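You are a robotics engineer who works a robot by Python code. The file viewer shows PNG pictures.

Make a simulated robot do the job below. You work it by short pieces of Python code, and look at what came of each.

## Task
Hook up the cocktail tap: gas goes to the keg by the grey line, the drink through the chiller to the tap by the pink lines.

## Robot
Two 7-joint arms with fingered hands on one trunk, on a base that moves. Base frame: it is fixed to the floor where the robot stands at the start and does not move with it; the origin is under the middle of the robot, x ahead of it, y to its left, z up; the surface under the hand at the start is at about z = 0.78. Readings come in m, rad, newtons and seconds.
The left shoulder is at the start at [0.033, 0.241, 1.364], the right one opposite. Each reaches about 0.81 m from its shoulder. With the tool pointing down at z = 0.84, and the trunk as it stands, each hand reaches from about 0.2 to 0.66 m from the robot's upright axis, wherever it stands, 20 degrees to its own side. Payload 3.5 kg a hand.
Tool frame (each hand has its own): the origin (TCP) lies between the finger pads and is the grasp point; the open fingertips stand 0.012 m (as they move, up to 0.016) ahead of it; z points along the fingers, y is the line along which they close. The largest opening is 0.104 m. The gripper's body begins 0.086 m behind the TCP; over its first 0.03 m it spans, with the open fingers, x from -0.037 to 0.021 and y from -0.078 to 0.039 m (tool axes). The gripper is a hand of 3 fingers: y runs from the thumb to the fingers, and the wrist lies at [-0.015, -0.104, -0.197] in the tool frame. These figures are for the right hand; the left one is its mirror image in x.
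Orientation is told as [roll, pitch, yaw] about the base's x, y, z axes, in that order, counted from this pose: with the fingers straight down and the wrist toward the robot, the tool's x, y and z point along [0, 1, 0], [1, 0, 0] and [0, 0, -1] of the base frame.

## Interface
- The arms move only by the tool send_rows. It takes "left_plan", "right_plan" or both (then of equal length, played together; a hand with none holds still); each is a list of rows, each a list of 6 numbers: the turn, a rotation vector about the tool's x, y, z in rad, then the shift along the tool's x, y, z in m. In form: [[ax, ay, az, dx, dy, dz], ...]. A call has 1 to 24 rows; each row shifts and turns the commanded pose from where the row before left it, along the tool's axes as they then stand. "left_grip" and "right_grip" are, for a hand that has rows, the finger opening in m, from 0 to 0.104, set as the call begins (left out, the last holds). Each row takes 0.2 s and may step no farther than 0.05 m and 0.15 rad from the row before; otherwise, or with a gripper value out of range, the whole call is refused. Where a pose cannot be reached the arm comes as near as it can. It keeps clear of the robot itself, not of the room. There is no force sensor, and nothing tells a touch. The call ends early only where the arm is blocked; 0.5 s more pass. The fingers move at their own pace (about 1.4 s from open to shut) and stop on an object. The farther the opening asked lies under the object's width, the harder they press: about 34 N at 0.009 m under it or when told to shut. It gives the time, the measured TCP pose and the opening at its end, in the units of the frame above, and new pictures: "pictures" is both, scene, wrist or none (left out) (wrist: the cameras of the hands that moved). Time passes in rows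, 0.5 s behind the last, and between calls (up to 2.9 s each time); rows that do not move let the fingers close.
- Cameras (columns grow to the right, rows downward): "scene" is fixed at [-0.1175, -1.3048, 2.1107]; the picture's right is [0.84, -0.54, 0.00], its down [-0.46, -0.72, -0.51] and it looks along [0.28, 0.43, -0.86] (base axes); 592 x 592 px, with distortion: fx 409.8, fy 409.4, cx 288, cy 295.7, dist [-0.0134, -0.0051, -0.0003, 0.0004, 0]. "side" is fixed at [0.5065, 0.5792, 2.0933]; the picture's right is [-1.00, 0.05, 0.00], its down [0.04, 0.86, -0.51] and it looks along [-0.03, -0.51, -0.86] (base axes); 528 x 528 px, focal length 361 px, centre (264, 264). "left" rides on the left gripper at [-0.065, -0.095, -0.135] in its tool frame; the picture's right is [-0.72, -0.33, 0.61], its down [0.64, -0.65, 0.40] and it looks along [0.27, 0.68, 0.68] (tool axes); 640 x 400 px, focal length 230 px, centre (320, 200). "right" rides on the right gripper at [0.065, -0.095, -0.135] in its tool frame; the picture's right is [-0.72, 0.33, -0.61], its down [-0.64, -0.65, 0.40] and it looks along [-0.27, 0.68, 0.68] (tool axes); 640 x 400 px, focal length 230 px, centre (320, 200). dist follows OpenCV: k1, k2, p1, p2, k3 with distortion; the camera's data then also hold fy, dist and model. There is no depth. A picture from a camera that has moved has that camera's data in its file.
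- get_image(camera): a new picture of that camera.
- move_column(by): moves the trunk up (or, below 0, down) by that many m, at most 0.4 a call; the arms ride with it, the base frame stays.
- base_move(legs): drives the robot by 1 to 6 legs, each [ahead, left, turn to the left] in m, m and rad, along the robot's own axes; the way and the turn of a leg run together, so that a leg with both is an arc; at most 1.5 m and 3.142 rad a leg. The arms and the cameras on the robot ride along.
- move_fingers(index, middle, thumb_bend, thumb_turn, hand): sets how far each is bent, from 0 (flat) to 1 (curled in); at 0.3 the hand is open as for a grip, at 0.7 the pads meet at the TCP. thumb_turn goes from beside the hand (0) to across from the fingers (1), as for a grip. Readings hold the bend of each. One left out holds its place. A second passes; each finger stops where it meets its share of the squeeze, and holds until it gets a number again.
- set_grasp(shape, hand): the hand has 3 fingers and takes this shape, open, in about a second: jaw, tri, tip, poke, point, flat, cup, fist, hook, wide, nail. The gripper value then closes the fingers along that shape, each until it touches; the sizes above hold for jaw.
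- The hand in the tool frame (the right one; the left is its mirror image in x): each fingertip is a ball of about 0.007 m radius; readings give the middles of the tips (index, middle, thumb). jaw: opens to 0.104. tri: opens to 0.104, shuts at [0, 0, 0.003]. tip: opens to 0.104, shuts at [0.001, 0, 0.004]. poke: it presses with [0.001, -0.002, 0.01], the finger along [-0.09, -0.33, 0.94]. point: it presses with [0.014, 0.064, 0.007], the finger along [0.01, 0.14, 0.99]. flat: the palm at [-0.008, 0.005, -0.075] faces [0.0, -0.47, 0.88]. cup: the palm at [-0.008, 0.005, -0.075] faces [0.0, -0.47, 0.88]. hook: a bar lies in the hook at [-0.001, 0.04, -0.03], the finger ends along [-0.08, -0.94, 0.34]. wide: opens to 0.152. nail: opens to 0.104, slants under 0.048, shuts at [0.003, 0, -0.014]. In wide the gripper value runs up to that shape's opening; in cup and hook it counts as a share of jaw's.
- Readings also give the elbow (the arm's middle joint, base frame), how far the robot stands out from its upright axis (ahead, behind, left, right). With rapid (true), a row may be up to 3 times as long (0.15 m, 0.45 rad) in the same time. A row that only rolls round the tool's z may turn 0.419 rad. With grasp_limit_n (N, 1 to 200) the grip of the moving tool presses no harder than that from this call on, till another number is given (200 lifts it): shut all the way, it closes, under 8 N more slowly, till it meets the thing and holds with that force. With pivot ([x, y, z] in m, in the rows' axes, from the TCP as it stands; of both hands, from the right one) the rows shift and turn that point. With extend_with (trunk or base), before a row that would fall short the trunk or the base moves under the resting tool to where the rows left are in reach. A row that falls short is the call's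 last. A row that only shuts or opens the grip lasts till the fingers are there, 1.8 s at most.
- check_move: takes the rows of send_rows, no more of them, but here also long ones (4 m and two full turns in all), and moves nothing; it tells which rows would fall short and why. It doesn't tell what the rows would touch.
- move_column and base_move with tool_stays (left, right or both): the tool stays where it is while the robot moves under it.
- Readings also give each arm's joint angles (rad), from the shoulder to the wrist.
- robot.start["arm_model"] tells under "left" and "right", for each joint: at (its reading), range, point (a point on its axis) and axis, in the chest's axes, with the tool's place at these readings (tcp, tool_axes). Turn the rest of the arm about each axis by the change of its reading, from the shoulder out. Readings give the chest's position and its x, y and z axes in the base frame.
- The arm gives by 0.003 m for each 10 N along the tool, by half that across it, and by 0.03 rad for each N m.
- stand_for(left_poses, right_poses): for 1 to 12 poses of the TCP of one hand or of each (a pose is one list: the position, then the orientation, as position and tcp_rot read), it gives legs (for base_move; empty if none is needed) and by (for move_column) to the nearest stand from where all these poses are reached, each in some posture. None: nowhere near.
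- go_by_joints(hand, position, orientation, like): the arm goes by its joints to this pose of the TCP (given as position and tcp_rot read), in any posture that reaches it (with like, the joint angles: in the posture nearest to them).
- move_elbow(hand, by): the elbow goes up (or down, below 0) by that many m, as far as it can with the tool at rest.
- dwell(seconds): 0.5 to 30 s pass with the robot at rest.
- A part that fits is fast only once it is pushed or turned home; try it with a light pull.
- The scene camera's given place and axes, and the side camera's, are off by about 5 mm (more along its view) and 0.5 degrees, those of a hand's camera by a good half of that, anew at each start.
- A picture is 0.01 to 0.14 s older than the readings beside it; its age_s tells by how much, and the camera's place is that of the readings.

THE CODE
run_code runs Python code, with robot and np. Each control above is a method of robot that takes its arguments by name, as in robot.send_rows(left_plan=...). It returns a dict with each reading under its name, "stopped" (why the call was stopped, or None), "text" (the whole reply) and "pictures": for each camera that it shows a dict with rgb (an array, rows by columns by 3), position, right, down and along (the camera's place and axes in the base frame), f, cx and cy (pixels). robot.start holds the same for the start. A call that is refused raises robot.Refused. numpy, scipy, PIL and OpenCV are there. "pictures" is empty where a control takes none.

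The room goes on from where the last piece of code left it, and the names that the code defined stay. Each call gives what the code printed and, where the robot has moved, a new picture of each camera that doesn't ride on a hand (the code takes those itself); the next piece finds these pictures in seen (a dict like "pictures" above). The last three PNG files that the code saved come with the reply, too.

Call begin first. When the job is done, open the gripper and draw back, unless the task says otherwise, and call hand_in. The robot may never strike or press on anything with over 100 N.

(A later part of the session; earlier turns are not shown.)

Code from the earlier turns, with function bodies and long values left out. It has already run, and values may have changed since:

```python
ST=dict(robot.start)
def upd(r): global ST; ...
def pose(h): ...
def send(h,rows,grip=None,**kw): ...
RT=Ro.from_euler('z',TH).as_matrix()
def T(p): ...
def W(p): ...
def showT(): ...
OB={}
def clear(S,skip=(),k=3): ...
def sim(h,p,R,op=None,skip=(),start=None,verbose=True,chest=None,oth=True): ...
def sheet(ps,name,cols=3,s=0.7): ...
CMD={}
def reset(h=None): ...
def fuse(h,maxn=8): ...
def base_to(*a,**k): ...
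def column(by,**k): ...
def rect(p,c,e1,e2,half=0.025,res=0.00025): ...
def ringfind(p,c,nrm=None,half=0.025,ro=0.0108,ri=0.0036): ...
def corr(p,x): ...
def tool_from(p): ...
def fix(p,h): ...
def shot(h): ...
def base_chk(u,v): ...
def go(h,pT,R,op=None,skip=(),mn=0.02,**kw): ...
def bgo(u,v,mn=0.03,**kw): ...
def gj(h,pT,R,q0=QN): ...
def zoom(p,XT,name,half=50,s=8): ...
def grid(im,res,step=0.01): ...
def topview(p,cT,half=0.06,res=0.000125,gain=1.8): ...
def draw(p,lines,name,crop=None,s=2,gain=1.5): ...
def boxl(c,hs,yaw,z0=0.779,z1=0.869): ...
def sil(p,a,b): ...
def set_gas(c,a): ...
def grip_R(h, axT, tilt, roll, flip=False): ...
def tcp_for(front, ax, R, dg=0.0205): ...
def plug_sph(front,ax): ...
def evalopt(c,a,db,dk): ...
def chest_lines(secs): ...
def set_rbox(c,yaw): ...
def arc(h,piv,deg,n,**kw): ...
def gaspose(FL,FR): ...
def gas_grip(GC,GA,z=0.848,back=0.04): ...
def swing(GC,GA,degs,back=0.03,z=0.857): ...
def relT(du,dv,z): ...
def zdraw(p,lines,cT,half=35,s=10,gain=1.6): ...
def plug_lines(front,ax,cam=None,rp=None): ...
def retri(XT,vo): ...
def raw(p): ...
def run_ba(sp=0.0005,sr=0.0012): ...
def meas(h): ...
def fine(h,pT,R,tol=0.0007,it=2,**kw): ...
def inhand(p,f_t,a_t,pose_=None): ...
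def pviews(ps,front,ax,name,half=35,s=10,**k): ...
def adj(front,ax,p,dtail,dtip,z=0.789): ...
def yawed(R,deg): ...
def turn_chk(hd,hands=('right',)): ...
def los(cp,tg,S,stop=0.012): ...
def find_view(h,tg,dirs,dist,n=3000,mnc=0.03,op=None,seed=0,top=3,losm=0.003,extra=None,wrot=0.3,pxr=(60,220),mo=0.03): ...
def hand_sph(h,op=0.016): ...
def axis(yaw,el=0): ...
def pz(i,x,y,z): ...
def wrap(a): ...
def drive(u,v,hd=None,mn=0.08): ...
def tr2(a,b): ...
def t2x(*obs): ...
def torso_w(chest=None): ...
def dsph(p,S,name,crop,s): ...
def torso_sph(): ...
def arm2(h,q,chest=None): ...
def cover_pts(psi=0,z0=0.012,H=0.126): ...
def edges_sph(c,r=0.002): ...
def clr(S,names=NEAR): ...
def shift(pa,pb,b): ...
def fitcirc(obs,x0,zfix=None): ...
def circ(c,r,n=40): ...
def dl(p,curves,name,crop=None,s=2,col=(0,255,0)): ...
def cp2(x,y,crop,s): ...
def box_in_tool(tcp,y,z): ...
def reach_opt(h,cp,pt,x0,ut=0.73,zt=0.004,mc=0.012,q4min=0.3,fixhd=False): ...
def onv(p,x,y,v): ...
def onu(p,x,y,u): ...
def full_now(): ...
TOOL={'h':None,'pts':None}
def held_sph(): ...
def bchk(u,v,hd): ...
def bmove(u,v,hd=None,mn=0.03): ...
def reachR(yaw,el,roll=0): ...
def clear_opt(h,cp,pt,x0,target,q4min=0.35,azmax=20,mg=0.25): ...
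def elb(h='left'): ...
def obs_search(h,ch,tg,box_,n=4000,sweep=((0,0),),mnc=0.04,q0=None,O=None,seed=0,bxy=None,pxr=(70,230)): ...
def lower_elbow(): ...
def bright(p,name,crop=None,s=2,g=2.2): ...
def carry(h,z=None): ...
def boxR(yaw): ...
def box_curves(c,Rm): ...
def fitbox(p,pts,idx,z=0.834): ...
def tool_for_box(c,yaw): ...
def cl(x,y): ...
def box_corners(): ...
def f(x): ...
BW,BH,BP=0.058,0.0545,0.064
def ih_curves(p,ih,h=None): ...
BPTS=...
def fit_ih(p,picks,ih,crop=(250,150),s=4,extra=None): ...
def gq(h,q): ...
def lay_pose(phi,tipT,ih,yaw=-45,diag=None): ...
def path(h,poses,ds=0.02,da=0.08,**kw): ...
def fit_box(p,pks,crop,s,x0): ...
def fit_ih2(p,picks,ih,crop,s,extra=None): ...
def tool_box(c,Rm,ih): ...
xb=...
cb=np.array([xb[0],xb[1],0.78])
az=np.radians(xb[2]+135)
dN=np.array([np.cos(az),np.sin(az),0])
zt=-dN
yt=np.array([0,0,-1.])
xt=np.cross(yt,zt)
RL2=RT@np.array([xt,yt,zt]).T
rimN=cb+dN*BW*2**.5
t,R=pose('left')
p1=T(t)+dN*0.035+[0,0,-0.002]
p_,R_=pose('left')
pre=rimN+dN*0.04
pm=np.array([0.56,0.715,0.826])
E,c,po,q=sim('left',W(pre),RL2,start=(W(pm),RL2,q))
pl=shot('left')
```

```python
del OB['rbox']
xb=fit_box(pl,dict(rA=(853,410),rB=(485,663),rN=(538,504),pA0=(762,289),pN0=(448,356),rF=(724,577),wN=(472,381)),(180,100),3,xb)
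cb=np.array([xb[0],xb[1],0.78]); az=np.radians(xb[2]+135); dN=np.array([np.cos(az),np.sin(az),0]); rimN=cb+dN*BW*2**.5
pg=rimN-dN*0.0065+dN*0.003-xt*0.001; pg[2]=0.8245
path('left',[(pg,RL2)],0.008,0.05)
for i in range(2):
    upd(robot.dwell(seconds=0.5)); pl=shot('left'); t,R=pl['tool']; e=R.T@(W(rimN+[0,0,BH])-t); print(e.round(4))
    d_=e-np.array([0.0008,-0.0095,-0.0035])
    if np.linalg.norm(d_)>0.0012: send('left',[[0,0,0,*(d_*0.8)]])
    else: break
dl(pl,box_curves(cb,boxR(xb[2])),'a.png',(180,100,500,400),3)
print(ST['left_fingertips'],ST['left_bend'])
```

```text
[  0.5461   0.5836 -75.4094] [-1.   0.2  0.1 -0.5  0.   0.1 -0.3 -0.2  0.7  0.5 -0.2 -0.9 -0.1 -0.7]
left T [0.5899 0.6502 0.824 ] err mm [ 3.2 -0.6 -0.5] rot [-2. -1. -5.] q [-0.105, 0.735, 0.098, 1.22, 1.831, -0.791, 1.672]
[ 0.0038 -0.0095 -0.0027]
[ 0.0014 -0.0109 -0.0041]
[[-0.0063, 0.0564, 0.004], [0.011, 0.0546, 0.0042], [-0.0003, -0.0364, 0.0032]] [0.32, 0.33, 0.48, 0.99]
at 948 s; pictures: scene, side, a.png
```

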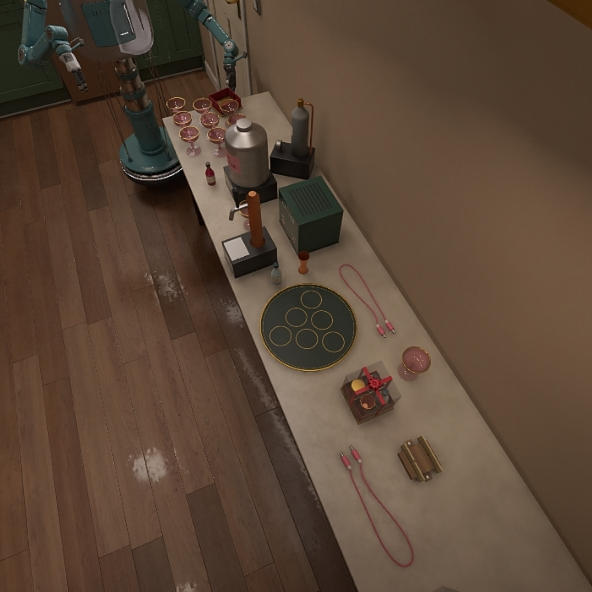

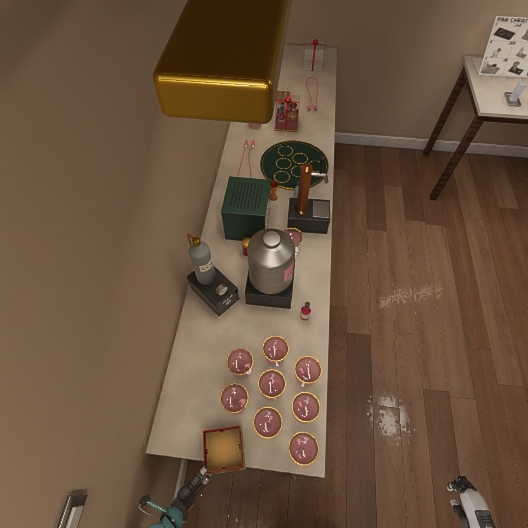

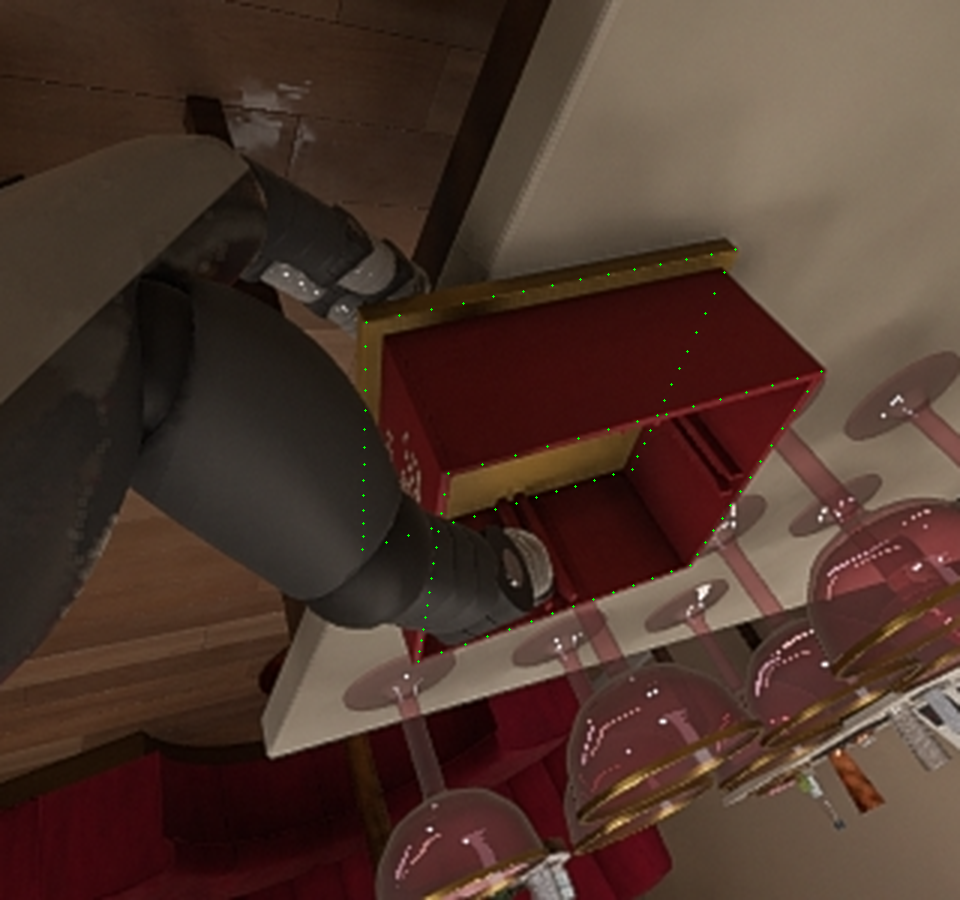

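```python
upd(robot.dwell(seconds=0.5)); pl=shot('left'); t,R=pl['tool']; e=R.T@(W(rimN+[0,0,BH])-t); print(e.round(4))
d_=e-np.array([0.0008,-0.0078,-0.0033])
send('left',[[0,0,0,*(d_*0.9)]],grasp_limit_n=26)
r=upd(robot.move_fingers(hand='left',thumb_bend=0.62)); print(ST['left_fingertips'],ST['left_bend'])
pl=shot('left'); t,R=pl['tool']; e=R.T@(W(rimN+[0,0,BH])-t); print(e.round(4))
dl(pl,box_curves(cb,boxR(xb[2])),'a.png',(260,200,400,320),7)
```

```text
[ 0.0018 -0.0087 -0.0045]
[[-0.0064, 0.0546, 0.003], [0.011, 0.0546, 0.0042], [-0.0001, -0.0188, 0.0023]] [0.33, 0.33, 0.48, 1.0]
[-0.     -0.0084 -0.0028]
at 951 s; pictures: scene, side, a.png
```

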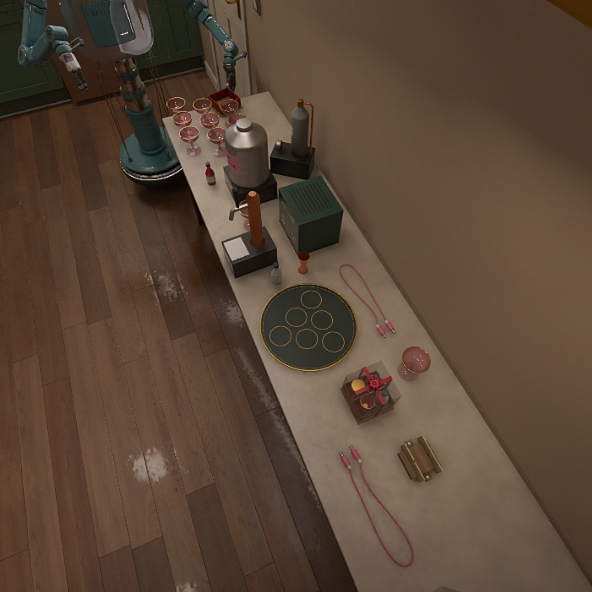

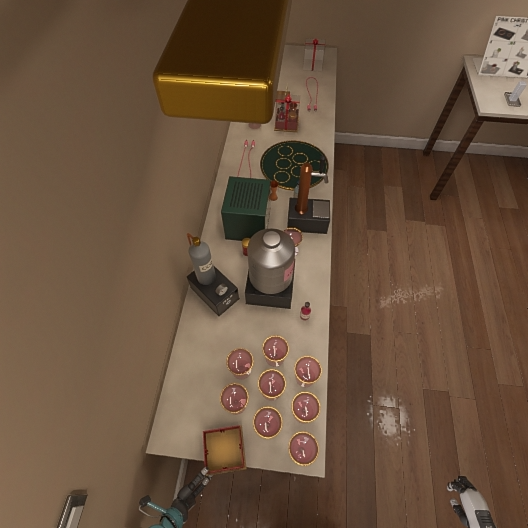

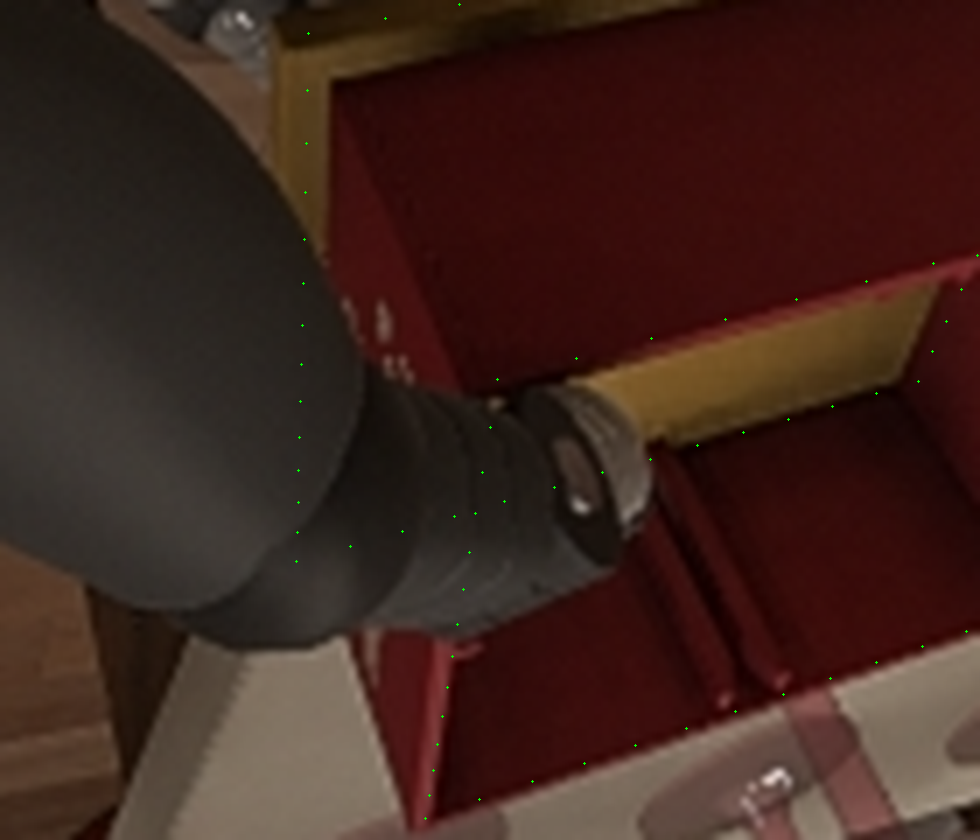

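```python
print(ST['left_fingertips'],ST['left_bend'])
pl=shot('left'); t,R=pl['tool']
dl(pl,[],'a.png',(280,160,470,340),6)
```

```text
[[-0.0064, 0.0546, 0.003], [0.011, 0.0546, 0.0042], [-0.0001, -0.0188, 0.0023]] [0.33, 0.33, 0.48, 1.0]
at 951 s; pictures: a.png
```

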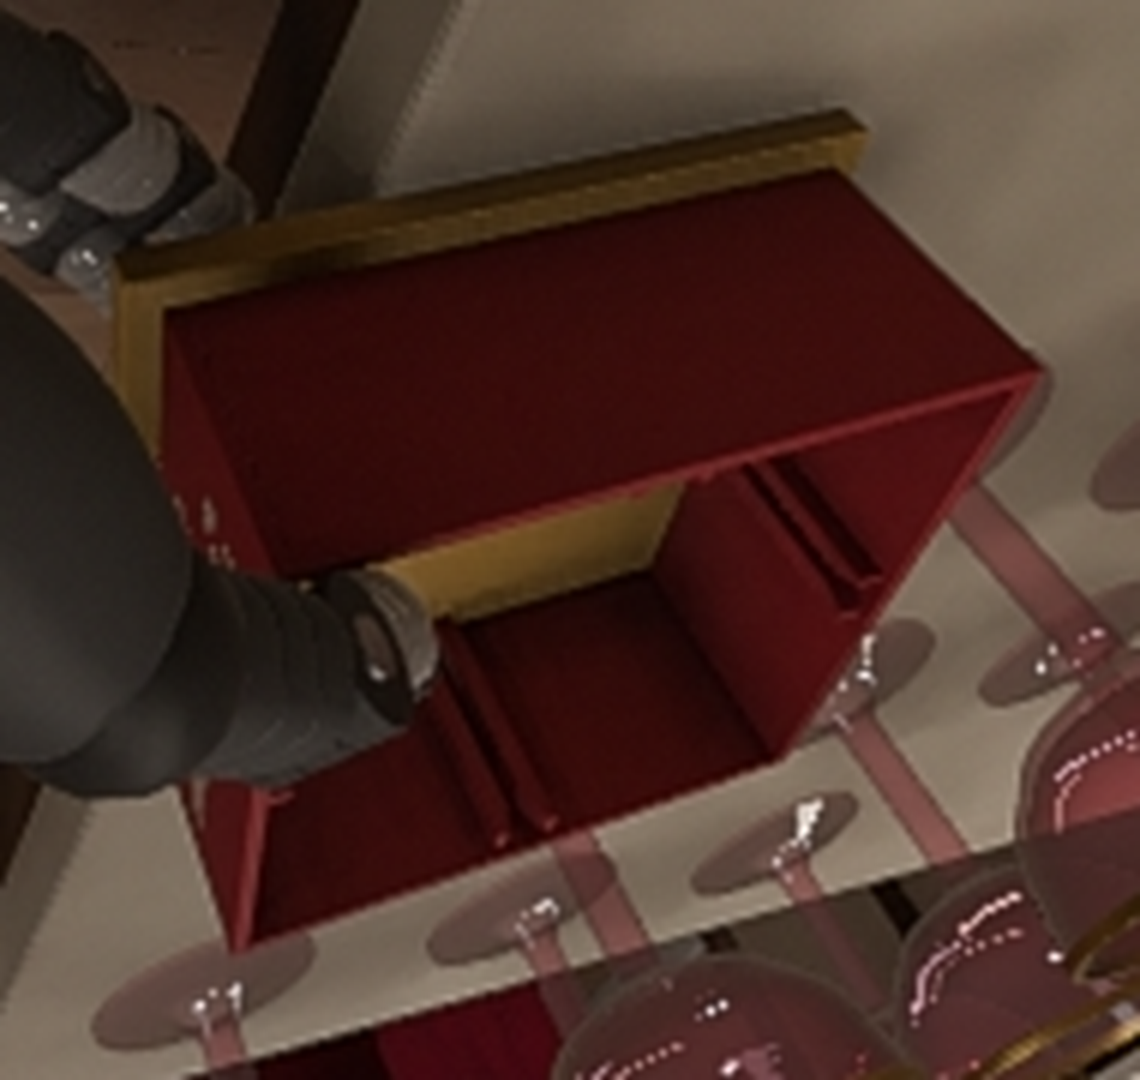

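```python
IH0=(R.T@(W(cb)-t),R.T@RT@boxR(xb[2]))
pk=dict(rA=(1043,369),rF=(778,758),rB=(238,950),rN=(281,580),pA0=(843,108),pN0=(117,260),wN=(163,311),wA=(836,168))
IH1=fit_ih2(pl,pk,IH0,(280,160),6)
print(T(t+R@IH1[0]))
x2=fit_box(pl,pk,(280,160),6,xb)
```

```text
res [-0.7  0.7  0.8  0.   0.   0.1  0.5  0.6  0.9  0.2 -0.6 -0.5  0.4 -0.7 -1.2 -0.5] drot deg [-0.1 -1.   0.3] tip [-0.0019  0.0446  0.1679] reach 0.3948
rN [ 0.0033 -0.0104 -0.0044]
pN0 [ 0.0034  0.0441 -0.013 ]
[0.5456 0.5859 0.782 ]
[  0.5449   0.5845 -74.3025] [-2.1  0.2  0.5 -0.8  0.6 -0.8  0.8 -0.3 -0.1  0.3 -0.  -0.3  0.9 -0.7 -2.1 -0.5]
at 951 s; pictures: none, as the robot has not moved
```

```python
send('left',[[0,0,0,0,0.002,0],[0,0,0,0.002,0,-0.0005]])
pl=shot('left'); t,R=pl['tool']; print((R.T@(W(np.array([x2[0],x2[1],0.78])+boxR(x2[2])@BPTS['rN'])-t)).round(4))
r=upd(robot.move_fingers(hand='left',thumb_bend=0.78)); print(ST['left_fingertips'],ST['left_bend'])
upd(robot.dwell(seconds=1.0)); print(ST['left_fingertips'],ST['left_bend'])
pl=shot('left'); t,R=pl['tool']
dl(pl,ih_curves(pl,IH1),'a.png',(280,160,470,340),6)
```

```text
[ 0.     -0.0106 -0.0024]
[[-0.0064, 0.0546, 0.003], [0.011, 0.0546, 0.0042], [0.0016, -0.0184, 0.003]] [0.33, 0.33, 0.64, 1.0]
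[[-0.0064, 0.0546, 0.003], [0.011, 0.0546, 0.0042], [0.0016, -0.0184, 0.003]] [0.33, 0.33, 0.64, 1.0]
at 954 s; pictures: scene, side, a.png
```

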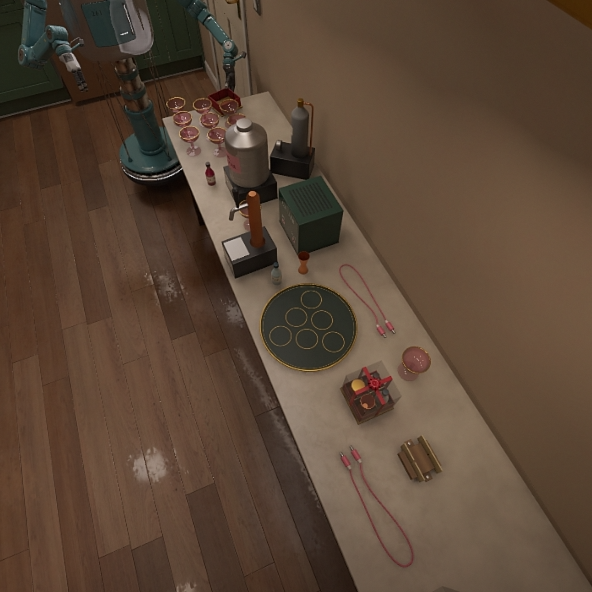

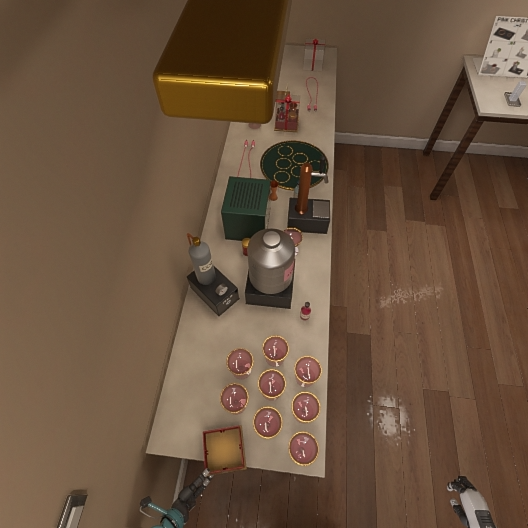

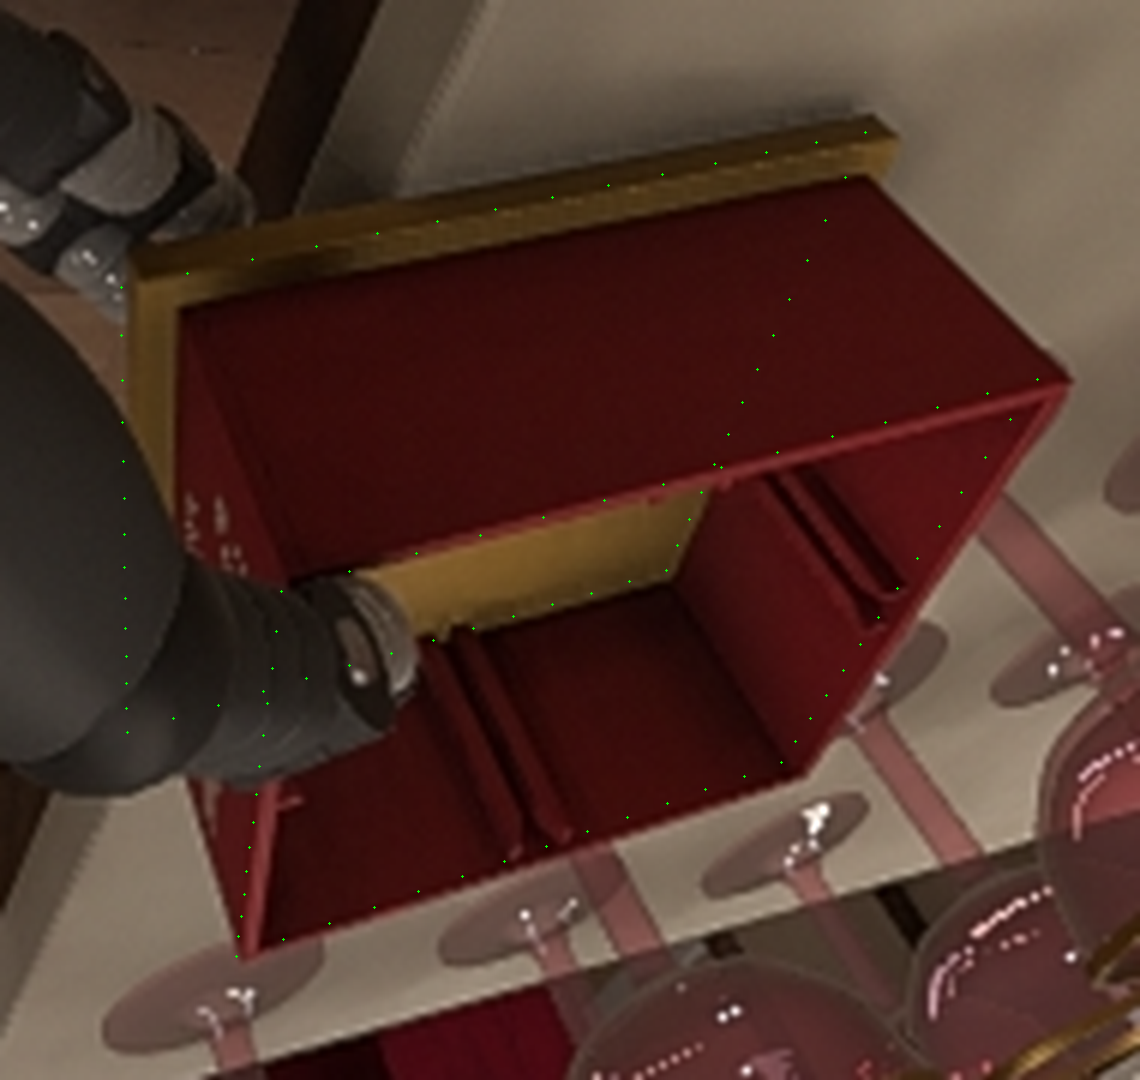

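```python
pk=dict(rA=(1072,380),rF=(805,775),rB=(247,962),rN=(290,579),pA0=(872,113),pN0=(132,257),wN=(180,311),wA=(868,175))
IH1=fit_ih2(pl,pk,IH0,(280,160),6)
reset('left'); p_=T(CMD['left'][0])
path('left',[(p_+[0,0,0.012],CMD['left'][1])],0.004,0.05)
upd(robot.dwell(seconds=1.0)); print(ST['left_fingertips'],ST['left_bend'])
pl=shot('left'); t,R=pl['tool']
dl(pl,ih_curves(pl,IH1),'a.png',(280,160,470,340),6)
```

```text
res [-0.2  0.6  0.6  0.4  0.4 -0.3  0.5  0.7  0.9  0.4 -0.5 -0.4  0.1 -1.  -1.8 -0.6] drot deg [ 1.5 -1.3  0.8] tip [-0.0048  0.0386  0.1685] reach 0.3933
rN [ 0.0017 -0.0117 -0.0052]
pN0 [ 0.0014  0.043  -0.0123]
left T [0.5852 0.6525 0.8355] err mm [ 0.9 -1.9  0.1] rot [ 1. -0. -2.] q [-0.154, 0.756, 0.11, 1.299, 1.817, -0.766, 1.731]
[[-0.007, 0.0599, 0.0021], [0.0107, 0.0555, 0.0044], [0.0017, -0.0172, 0.003]] [0.28, 0.32, 0.48, 1.0]
at 956 s; pictures: scene, side, a.png
```

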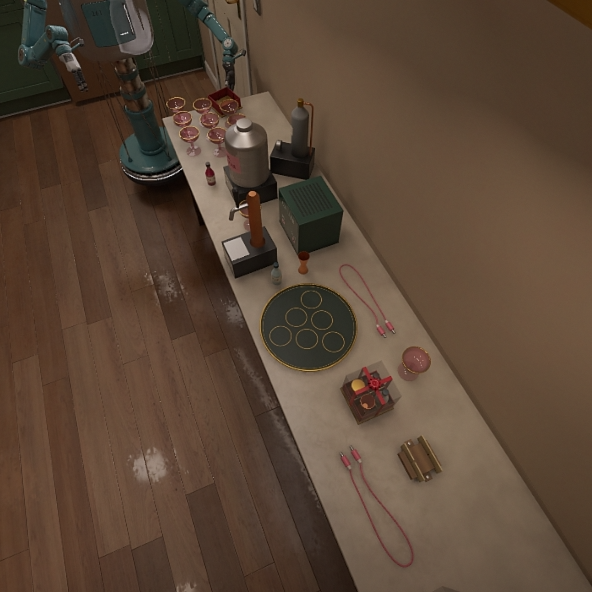

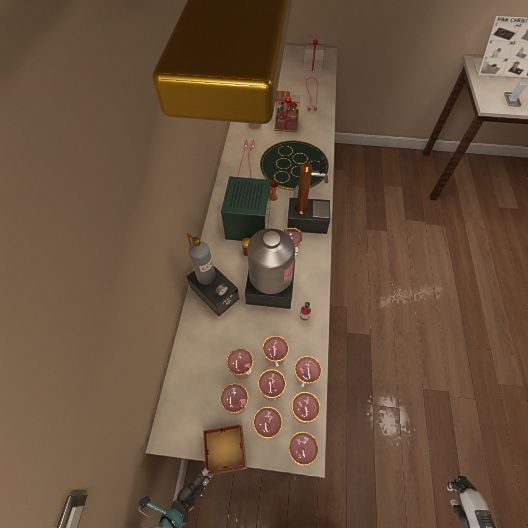

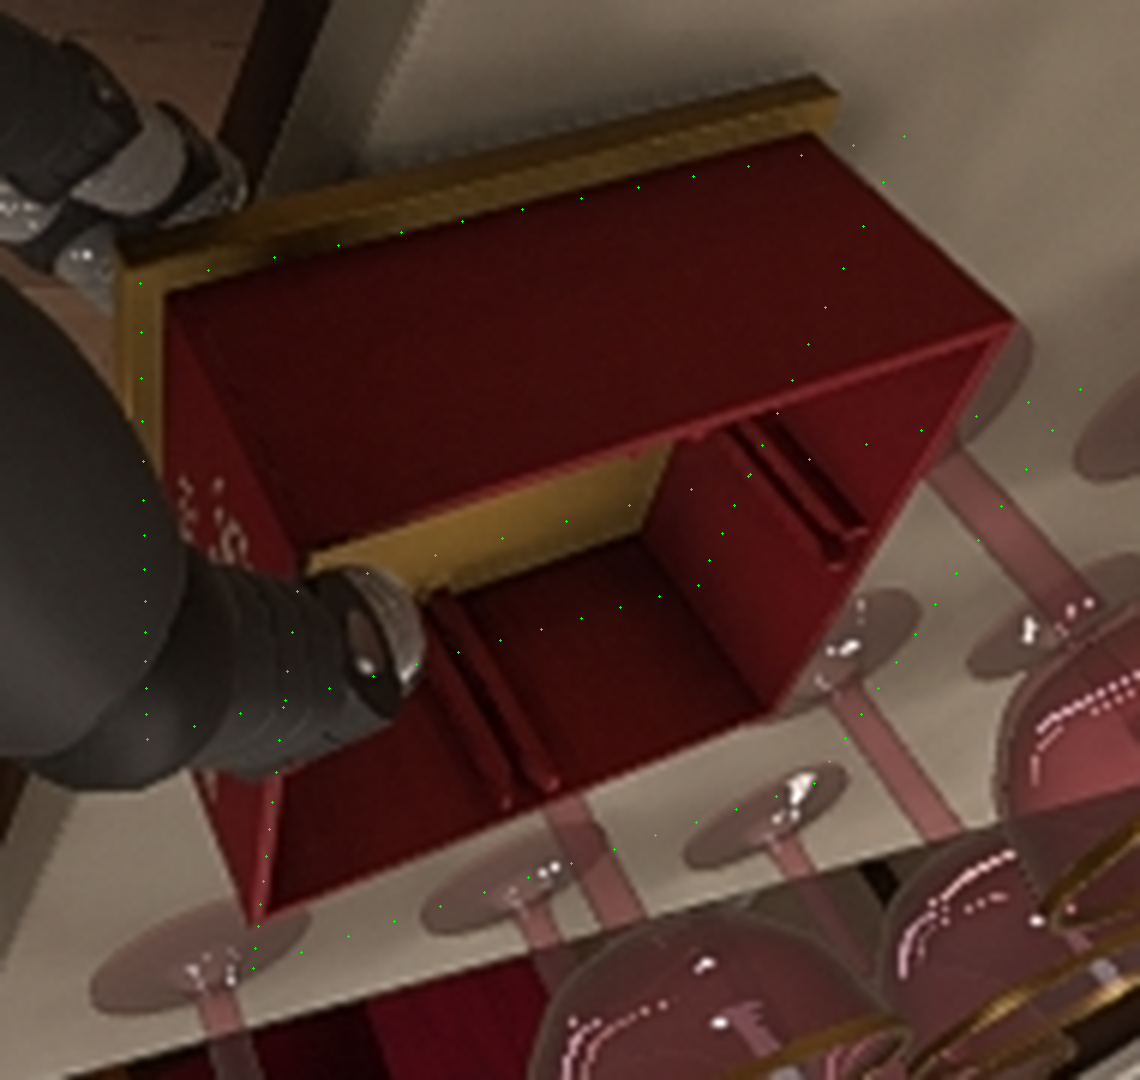

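```python
pk=dict(rA=(1015,321),rF=(772,712),rB=(253,922),rN=(298,549),pA0=(815,73),pN0=(118,243),wN=(166,296),wA=(808,131))
IH2=fit_ih2(pl,pk,IH0,(280,160),6)
print(np.array([T(t+R@(IH2[0]+IH2[1]@c_)) for c_ in box_corners()]))
for i in range(3):
    upd(robot.dwell(seconds=0.5)); print(ST['left_fingertips'],ST['left_bend'])
```

```text
res [-0.3  0.3  0.4 -0.1  0.2  0.   0.3  0.5  0.7  0.4 -0.6 -0.   0.2 -1.  -0.9 -0.2] drot deg [-1.8 -1.4 -1.6] tip [-0.0034  0.0539  0.1691] reach 0.3996
rN [ 0.0011 -0.0064 -0.0014]
pN0 [ 0.0031  0.0477 -0.0117]
[[0.6158 0.5432 0.8368]
 [0.5838 0.6546 0.8415]
 [0.4723 0.6226 0.8413]
 [0.5043 0.5112 0.8365]
 [0.6228 0.5412 0.7821]
 [0.5875 0.6642 0.7874]
 [0.4644 0.6289 0.787 ]
 [0.4997 0.5059 0.7818]]
[[-0.0057, 0.0579, 0.0032], [0.0106, 0.0548, 0.0034], [0.0017, -0.0172, 0.003]] [0.31, 0.33, 0.47, 1.0]
[[-0.0064, 0.0552, 0.0035], [0.0123, 0.0537, 0.0049], [0.0017, -0.0172, 0.003]] [0.32, 0.34, 0.48, 1.0]
[[-0.0064, 0.0554, 0.0045], [0.0107, 0.0558, 0.0029], [0.0017, -0.0172, 0.003]] [0.31, 0.32, 0.48, 1.0]
at 958 s; pictures: scene, side
```

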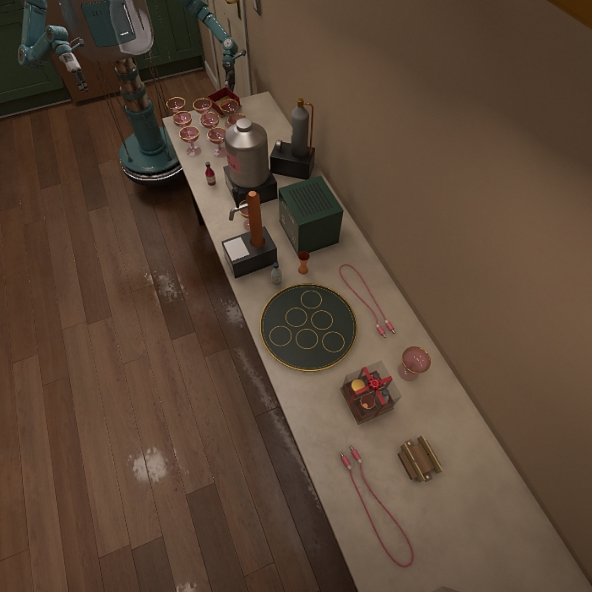

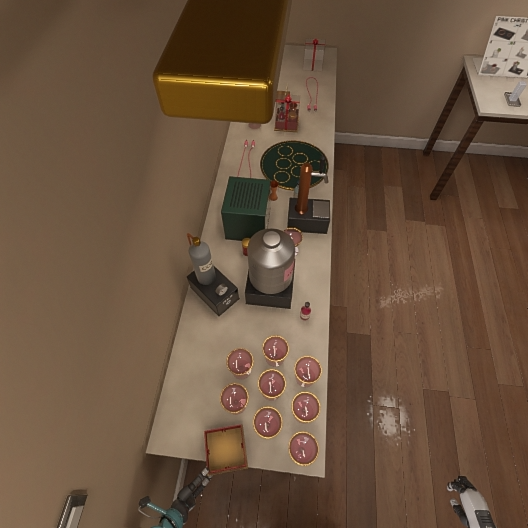

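```python
pl=shot('left')
dl(pl,ih_curves(pl,IH2),'a.png',(280,160,470,340),6)
print(ST['left_fingertips'],ST['left_bend'])
```

```text
[[-0.0064, 0.0554, 0.0045], [0.0107, 0.0558, 0.0029], [0.0017, -0.0172, 0.003]] [0.31, 0.32, 0.48, 1.0]
at 958 s; pictures: a.png
```

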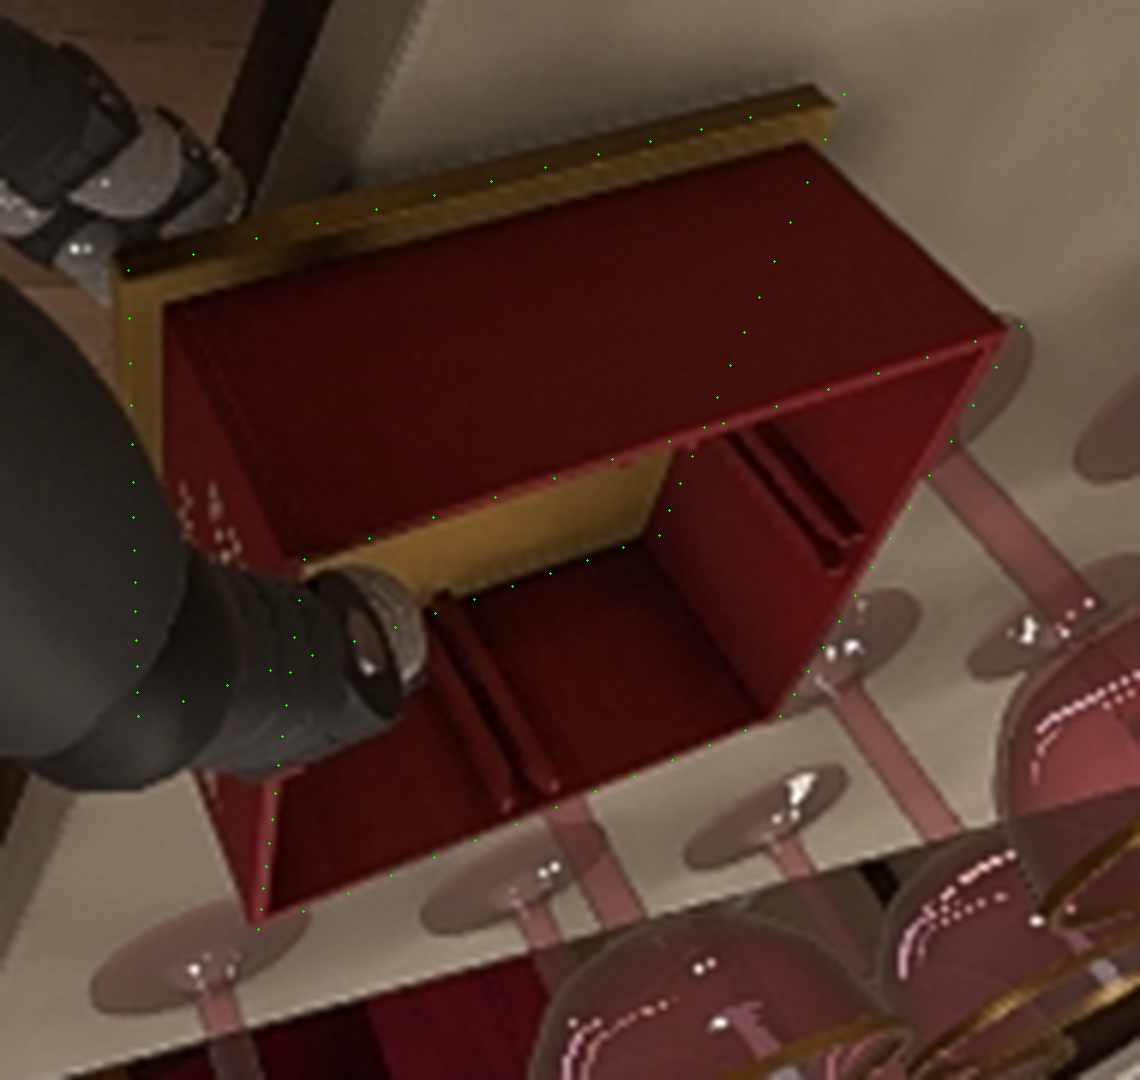

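```python
r=upd(robot.move_fingers(hand='left',thumb_bend=0.80)); print(ST['left_fingertips'],ST['left_bend'])
for i in range(2):
    upd(robot.dwell(seconds=0.5)); print(ST['left_fingertips'],ST['left_bend'])
pl=shot('left'); t,R=pl['tool']
dl(pl,ih_curves(pl,IH2),'a.png',(280,160,470,340),6)
```

```text
[[-0.0067, 0.0618, 0.001], [0.0106, 0.0617, 0.0036], [-0.003, 0.0034, -0.0006]] [0.27, 0.28, 0.81, 1.0]
[[-0.0067, 0.0618, 0.001], [0.0106, 0.0617, 0.0036], [-0.0033, 0.0034, 0.0015]] [0.27, 0.28, 0.8, 1.0]
[[-0.0067, 0.0618, 0.001], [0.0106, 0.0617, 0.0036], [-0.0033, 0.0034, 0.0015]] [0.27, 0.28, 0.8, 1.0]
at 960 s; pictures: scene, side, a.png
```

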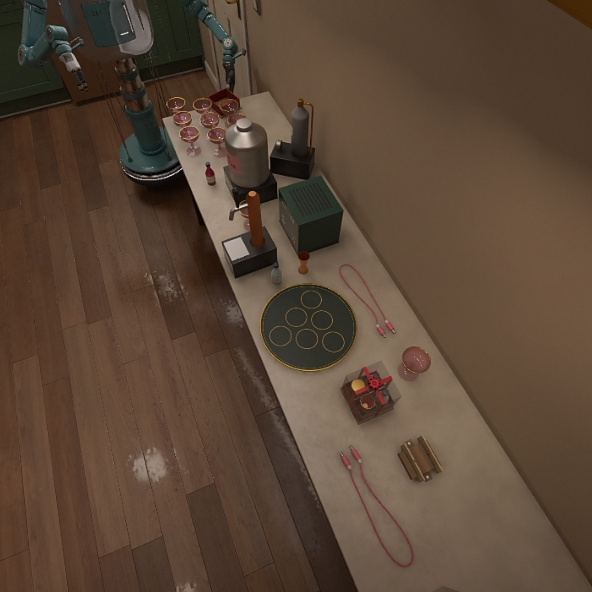

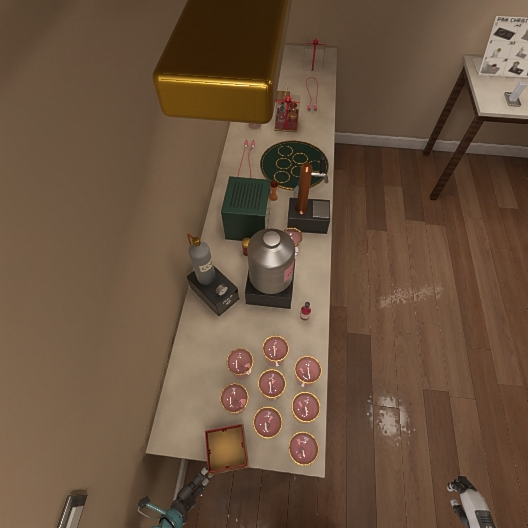

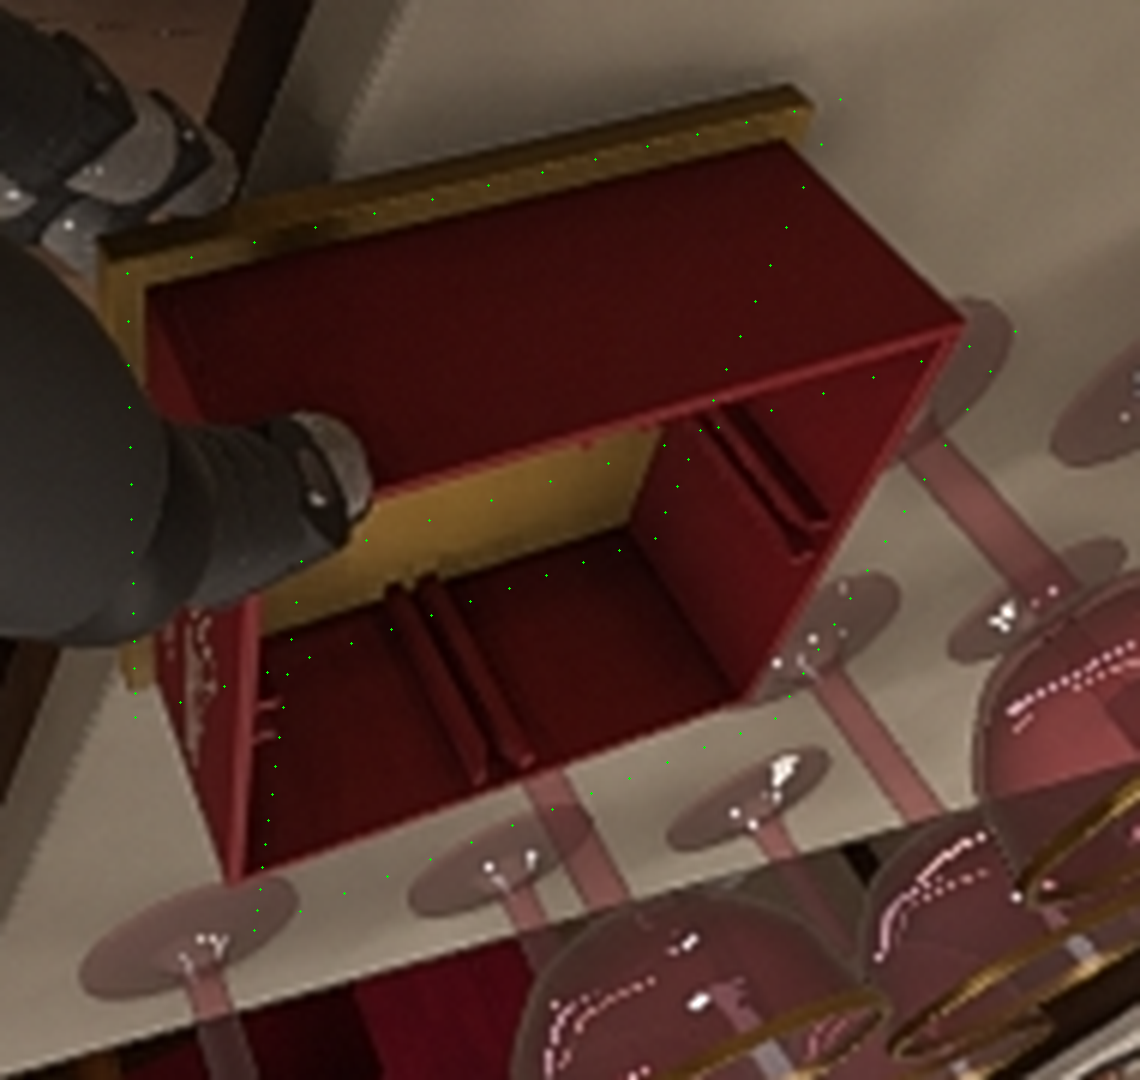

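```python
pk=dict(rA=(965,320),rF=(745,700),rB=(232,885),pA0=(790,84),pN0=(98,238),wN=(147,288),wA=(784,138))
IH2=fit_ih2(pl,pk,IH0,(280,160),6)
print(np.array([T(t+R@(IH2[0]+IH2[1]@c_)) for c_ in box_corners()]), T(t))
for f_ in ST['left_fingertips']: print((IH2[1].T@(np.array(f_)-IH2[0])).round(4))
```

```text
res [ 0.2  1.3  0.4 -0.3  0.2  0.3  0.5 -0.3  0.1  0.   0.2 -0.8 -1.5 -0.4] drot deg [-1.2 -2.1  0. ] tip [-0.0011  0.0602  0.1734] reach 0.406
rN [0.0071 0.0017 0.0024]
pN0 [ 0.0077  0.056  -0.0073]
[[0.6098 0.5434 0.8357]
 [0.5764 0.6544 0.8363]
 [0.4653 0.621  0.8354]
 [0.4987 0.5099 0.8348]
 [0.6176 0.5397 0.7812]
 [0.5807 0.6623 0.7819]
 [0.4582 0.6254 0.7809]
 [0.4951 0.5028 0.7802]] [0.5837 0.6528 0.838 ]
[-0.0476  0.0674 -0.0055]
[-0.0587  0.0539 -0.0054]
[-0.0508  0.0657  0.0528]
at 960 s; pictures: none, as the robot has not moved
```

```python
TOOL['pts']=None
r=upd(robot.move_fingers(hand='left',thumb_bend=0.45,index=0.24,middle=0.24)); print(ST['left_fingertips'],ST['left_bend'])
reset('left'); p_=T(CMD['left'][0])
path('left',[(p_+[0,0,-0.010],CMD['left'][1])],0.004,0.05)
r=upd(robot.move_fingers(hand='left',thumb_bend=0.48,index=0.29,middle=0.29)); print(ST['left_fingertips'],ST['left_bend'])
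upd(robot.dwell(seconds=0.5)); print(ST['left_fingertips'],ST['left_bend'])
pl=shot('left'); t,R=pl['tool']
dl(pl,[],'a.png',(280,160,470,340),6)
```

```text
[[-0.0069, 0.0647, -0.0004], [0.0103, 0.0704, 0.0015], [-0.0008, -0.0416, 0.0025]] [0.25, 0.24, 0.5, 0.98]
left T [0.5832 0.6529 0.8238] err mm [-1.  -0.2 -1.5] rot [2. 1. 2.] q [-0.134, 0.733, 0.103, 1.26, 1.82, -0.773, 1.693]
[[-0.0063, 0.0595, 0.0024], [0.0099, 0.0622, 0.0041], [0.0006, -0.0364, 0.0034]] [0.29, 0.28, 0.51, 0.99]
[[-0.0063, 0.0595, 0.0024], [0.0099, 0.0622, 0.0041], [0.0006, -0.0364, 0.0034]] [0.29, 0.28, 0.5, 0.99]
at 964 s; pictures: scene, side, a.png
```

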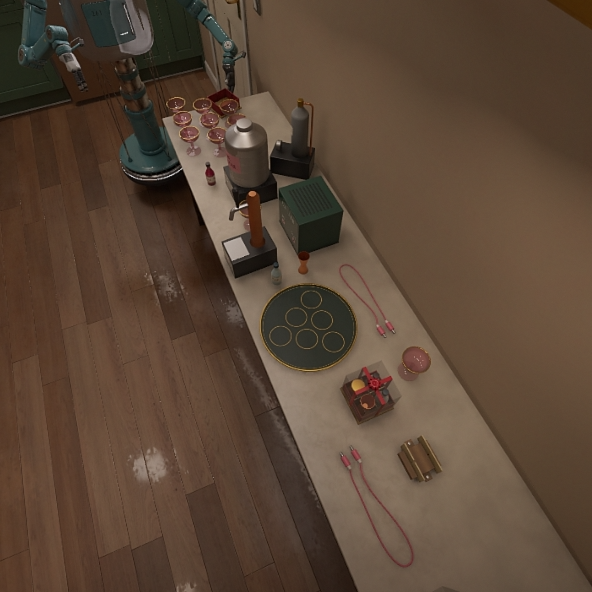

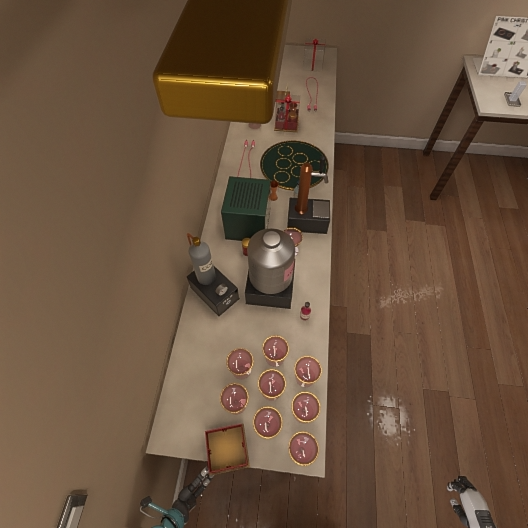

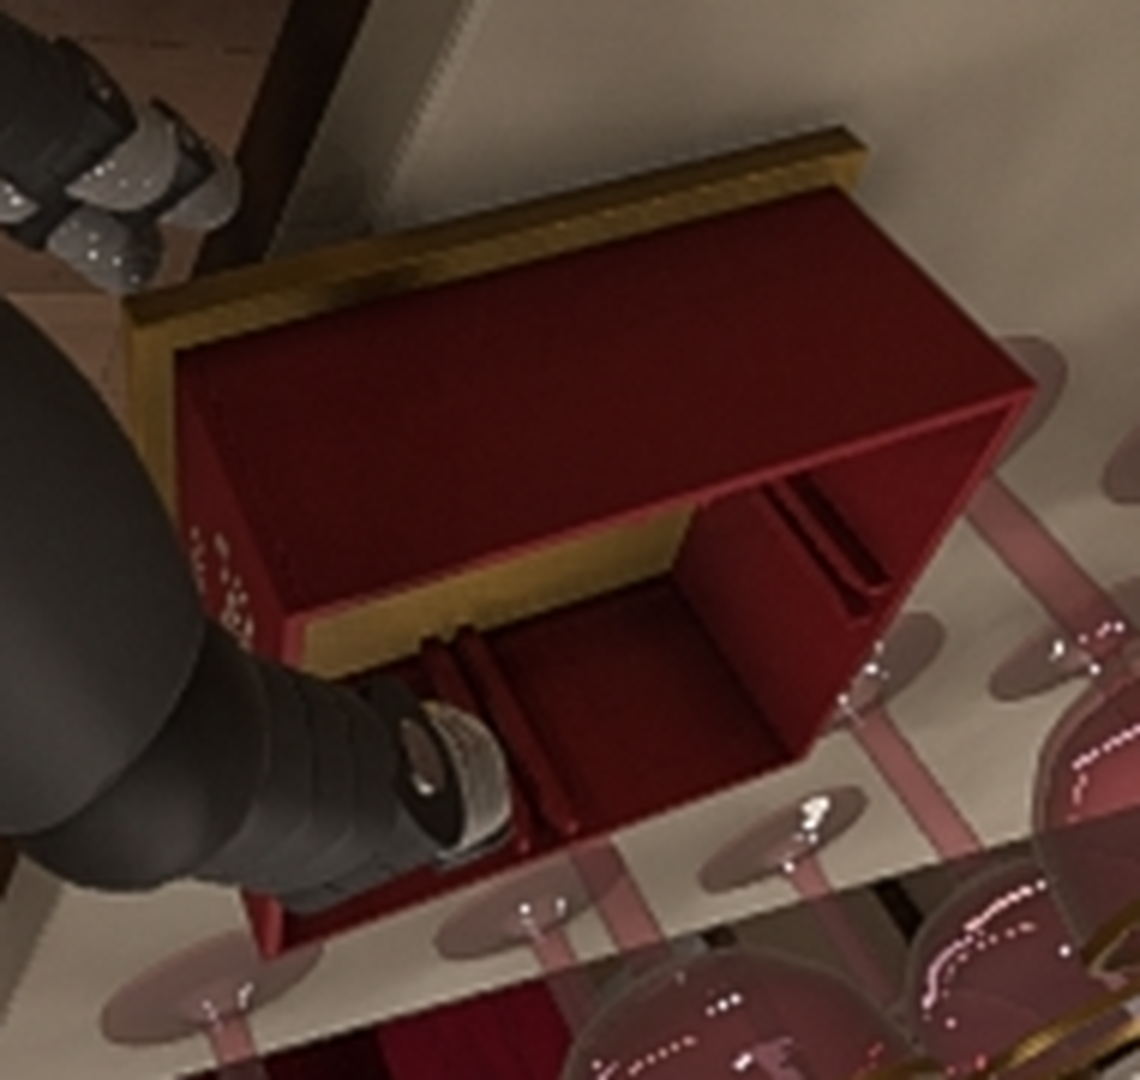

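```python
pk=dict(rA=(1036,386),rF=(800,758),rB=(270,958),rN=(286,616),pA0=(843,125),pN0=(124,300),wN=(175,352),wA=(835,186))
IH2=fit_ih2(pl,pk,IH0,(280,160),6)
xb=fit_box(pl,pk,(280,160),6,x2)
cb=np.array([xb[0],xb[1],0.78]); rimN=cb+boxR(xb[2])@BPTS['rN']
print('table-constrained rN in tool',(R.T@(W(rimN)-t)).round(4), T(t))
t0,R0=tool_from(pl)
cv=[]
for f_ in ST['left_fingertips']:
    c_=t0+R0@np.array(f_); a_=c_-pl['position']; a_/=np.linalg.norm(a_); u_=np.cross(a_,[0,0,1]); u_/=np.linalg.norm(u_); w_=np.cross(a_,u_)
    cv.append([c_+0.007*(np.cos(x)*u_+np.sin(x)*w_) for x in np.linspace(0,6.28,30)])
dl(pl,cv+box_curves(cb,boxR(xb[2])),'a.png',(280,160,400,340),7)
```

```text
res [-0.4  0.6  0.7  0.2 -0.1 -0.1  0.5  0.5  0.6  0.2 -0.2  0.1 -0.  -1.  -1.2 -0.6] drot deg [ 0.2 -3.5  0.3] tip [-0.0043  0.0442  0.1754] reach 0.4018
rN [ 0.0084 -0.0101  0.0033]
pN0 [ 0.009   0.0444 -0.0051]
[  0.5351   0.5788 -71.843 ] [-2.  -0.1 -0.  -1.   0.5 -1.2  1.3 -0.3 -0.7  0.3  0.6  0.3  0.6 -0.9 -2.4 -0.7]
table-constrained rN in tool [ 0.0085 -0.009   0.0063] [0.5827 0.653  0.8255]
at 964 s; pictures: a.png
```

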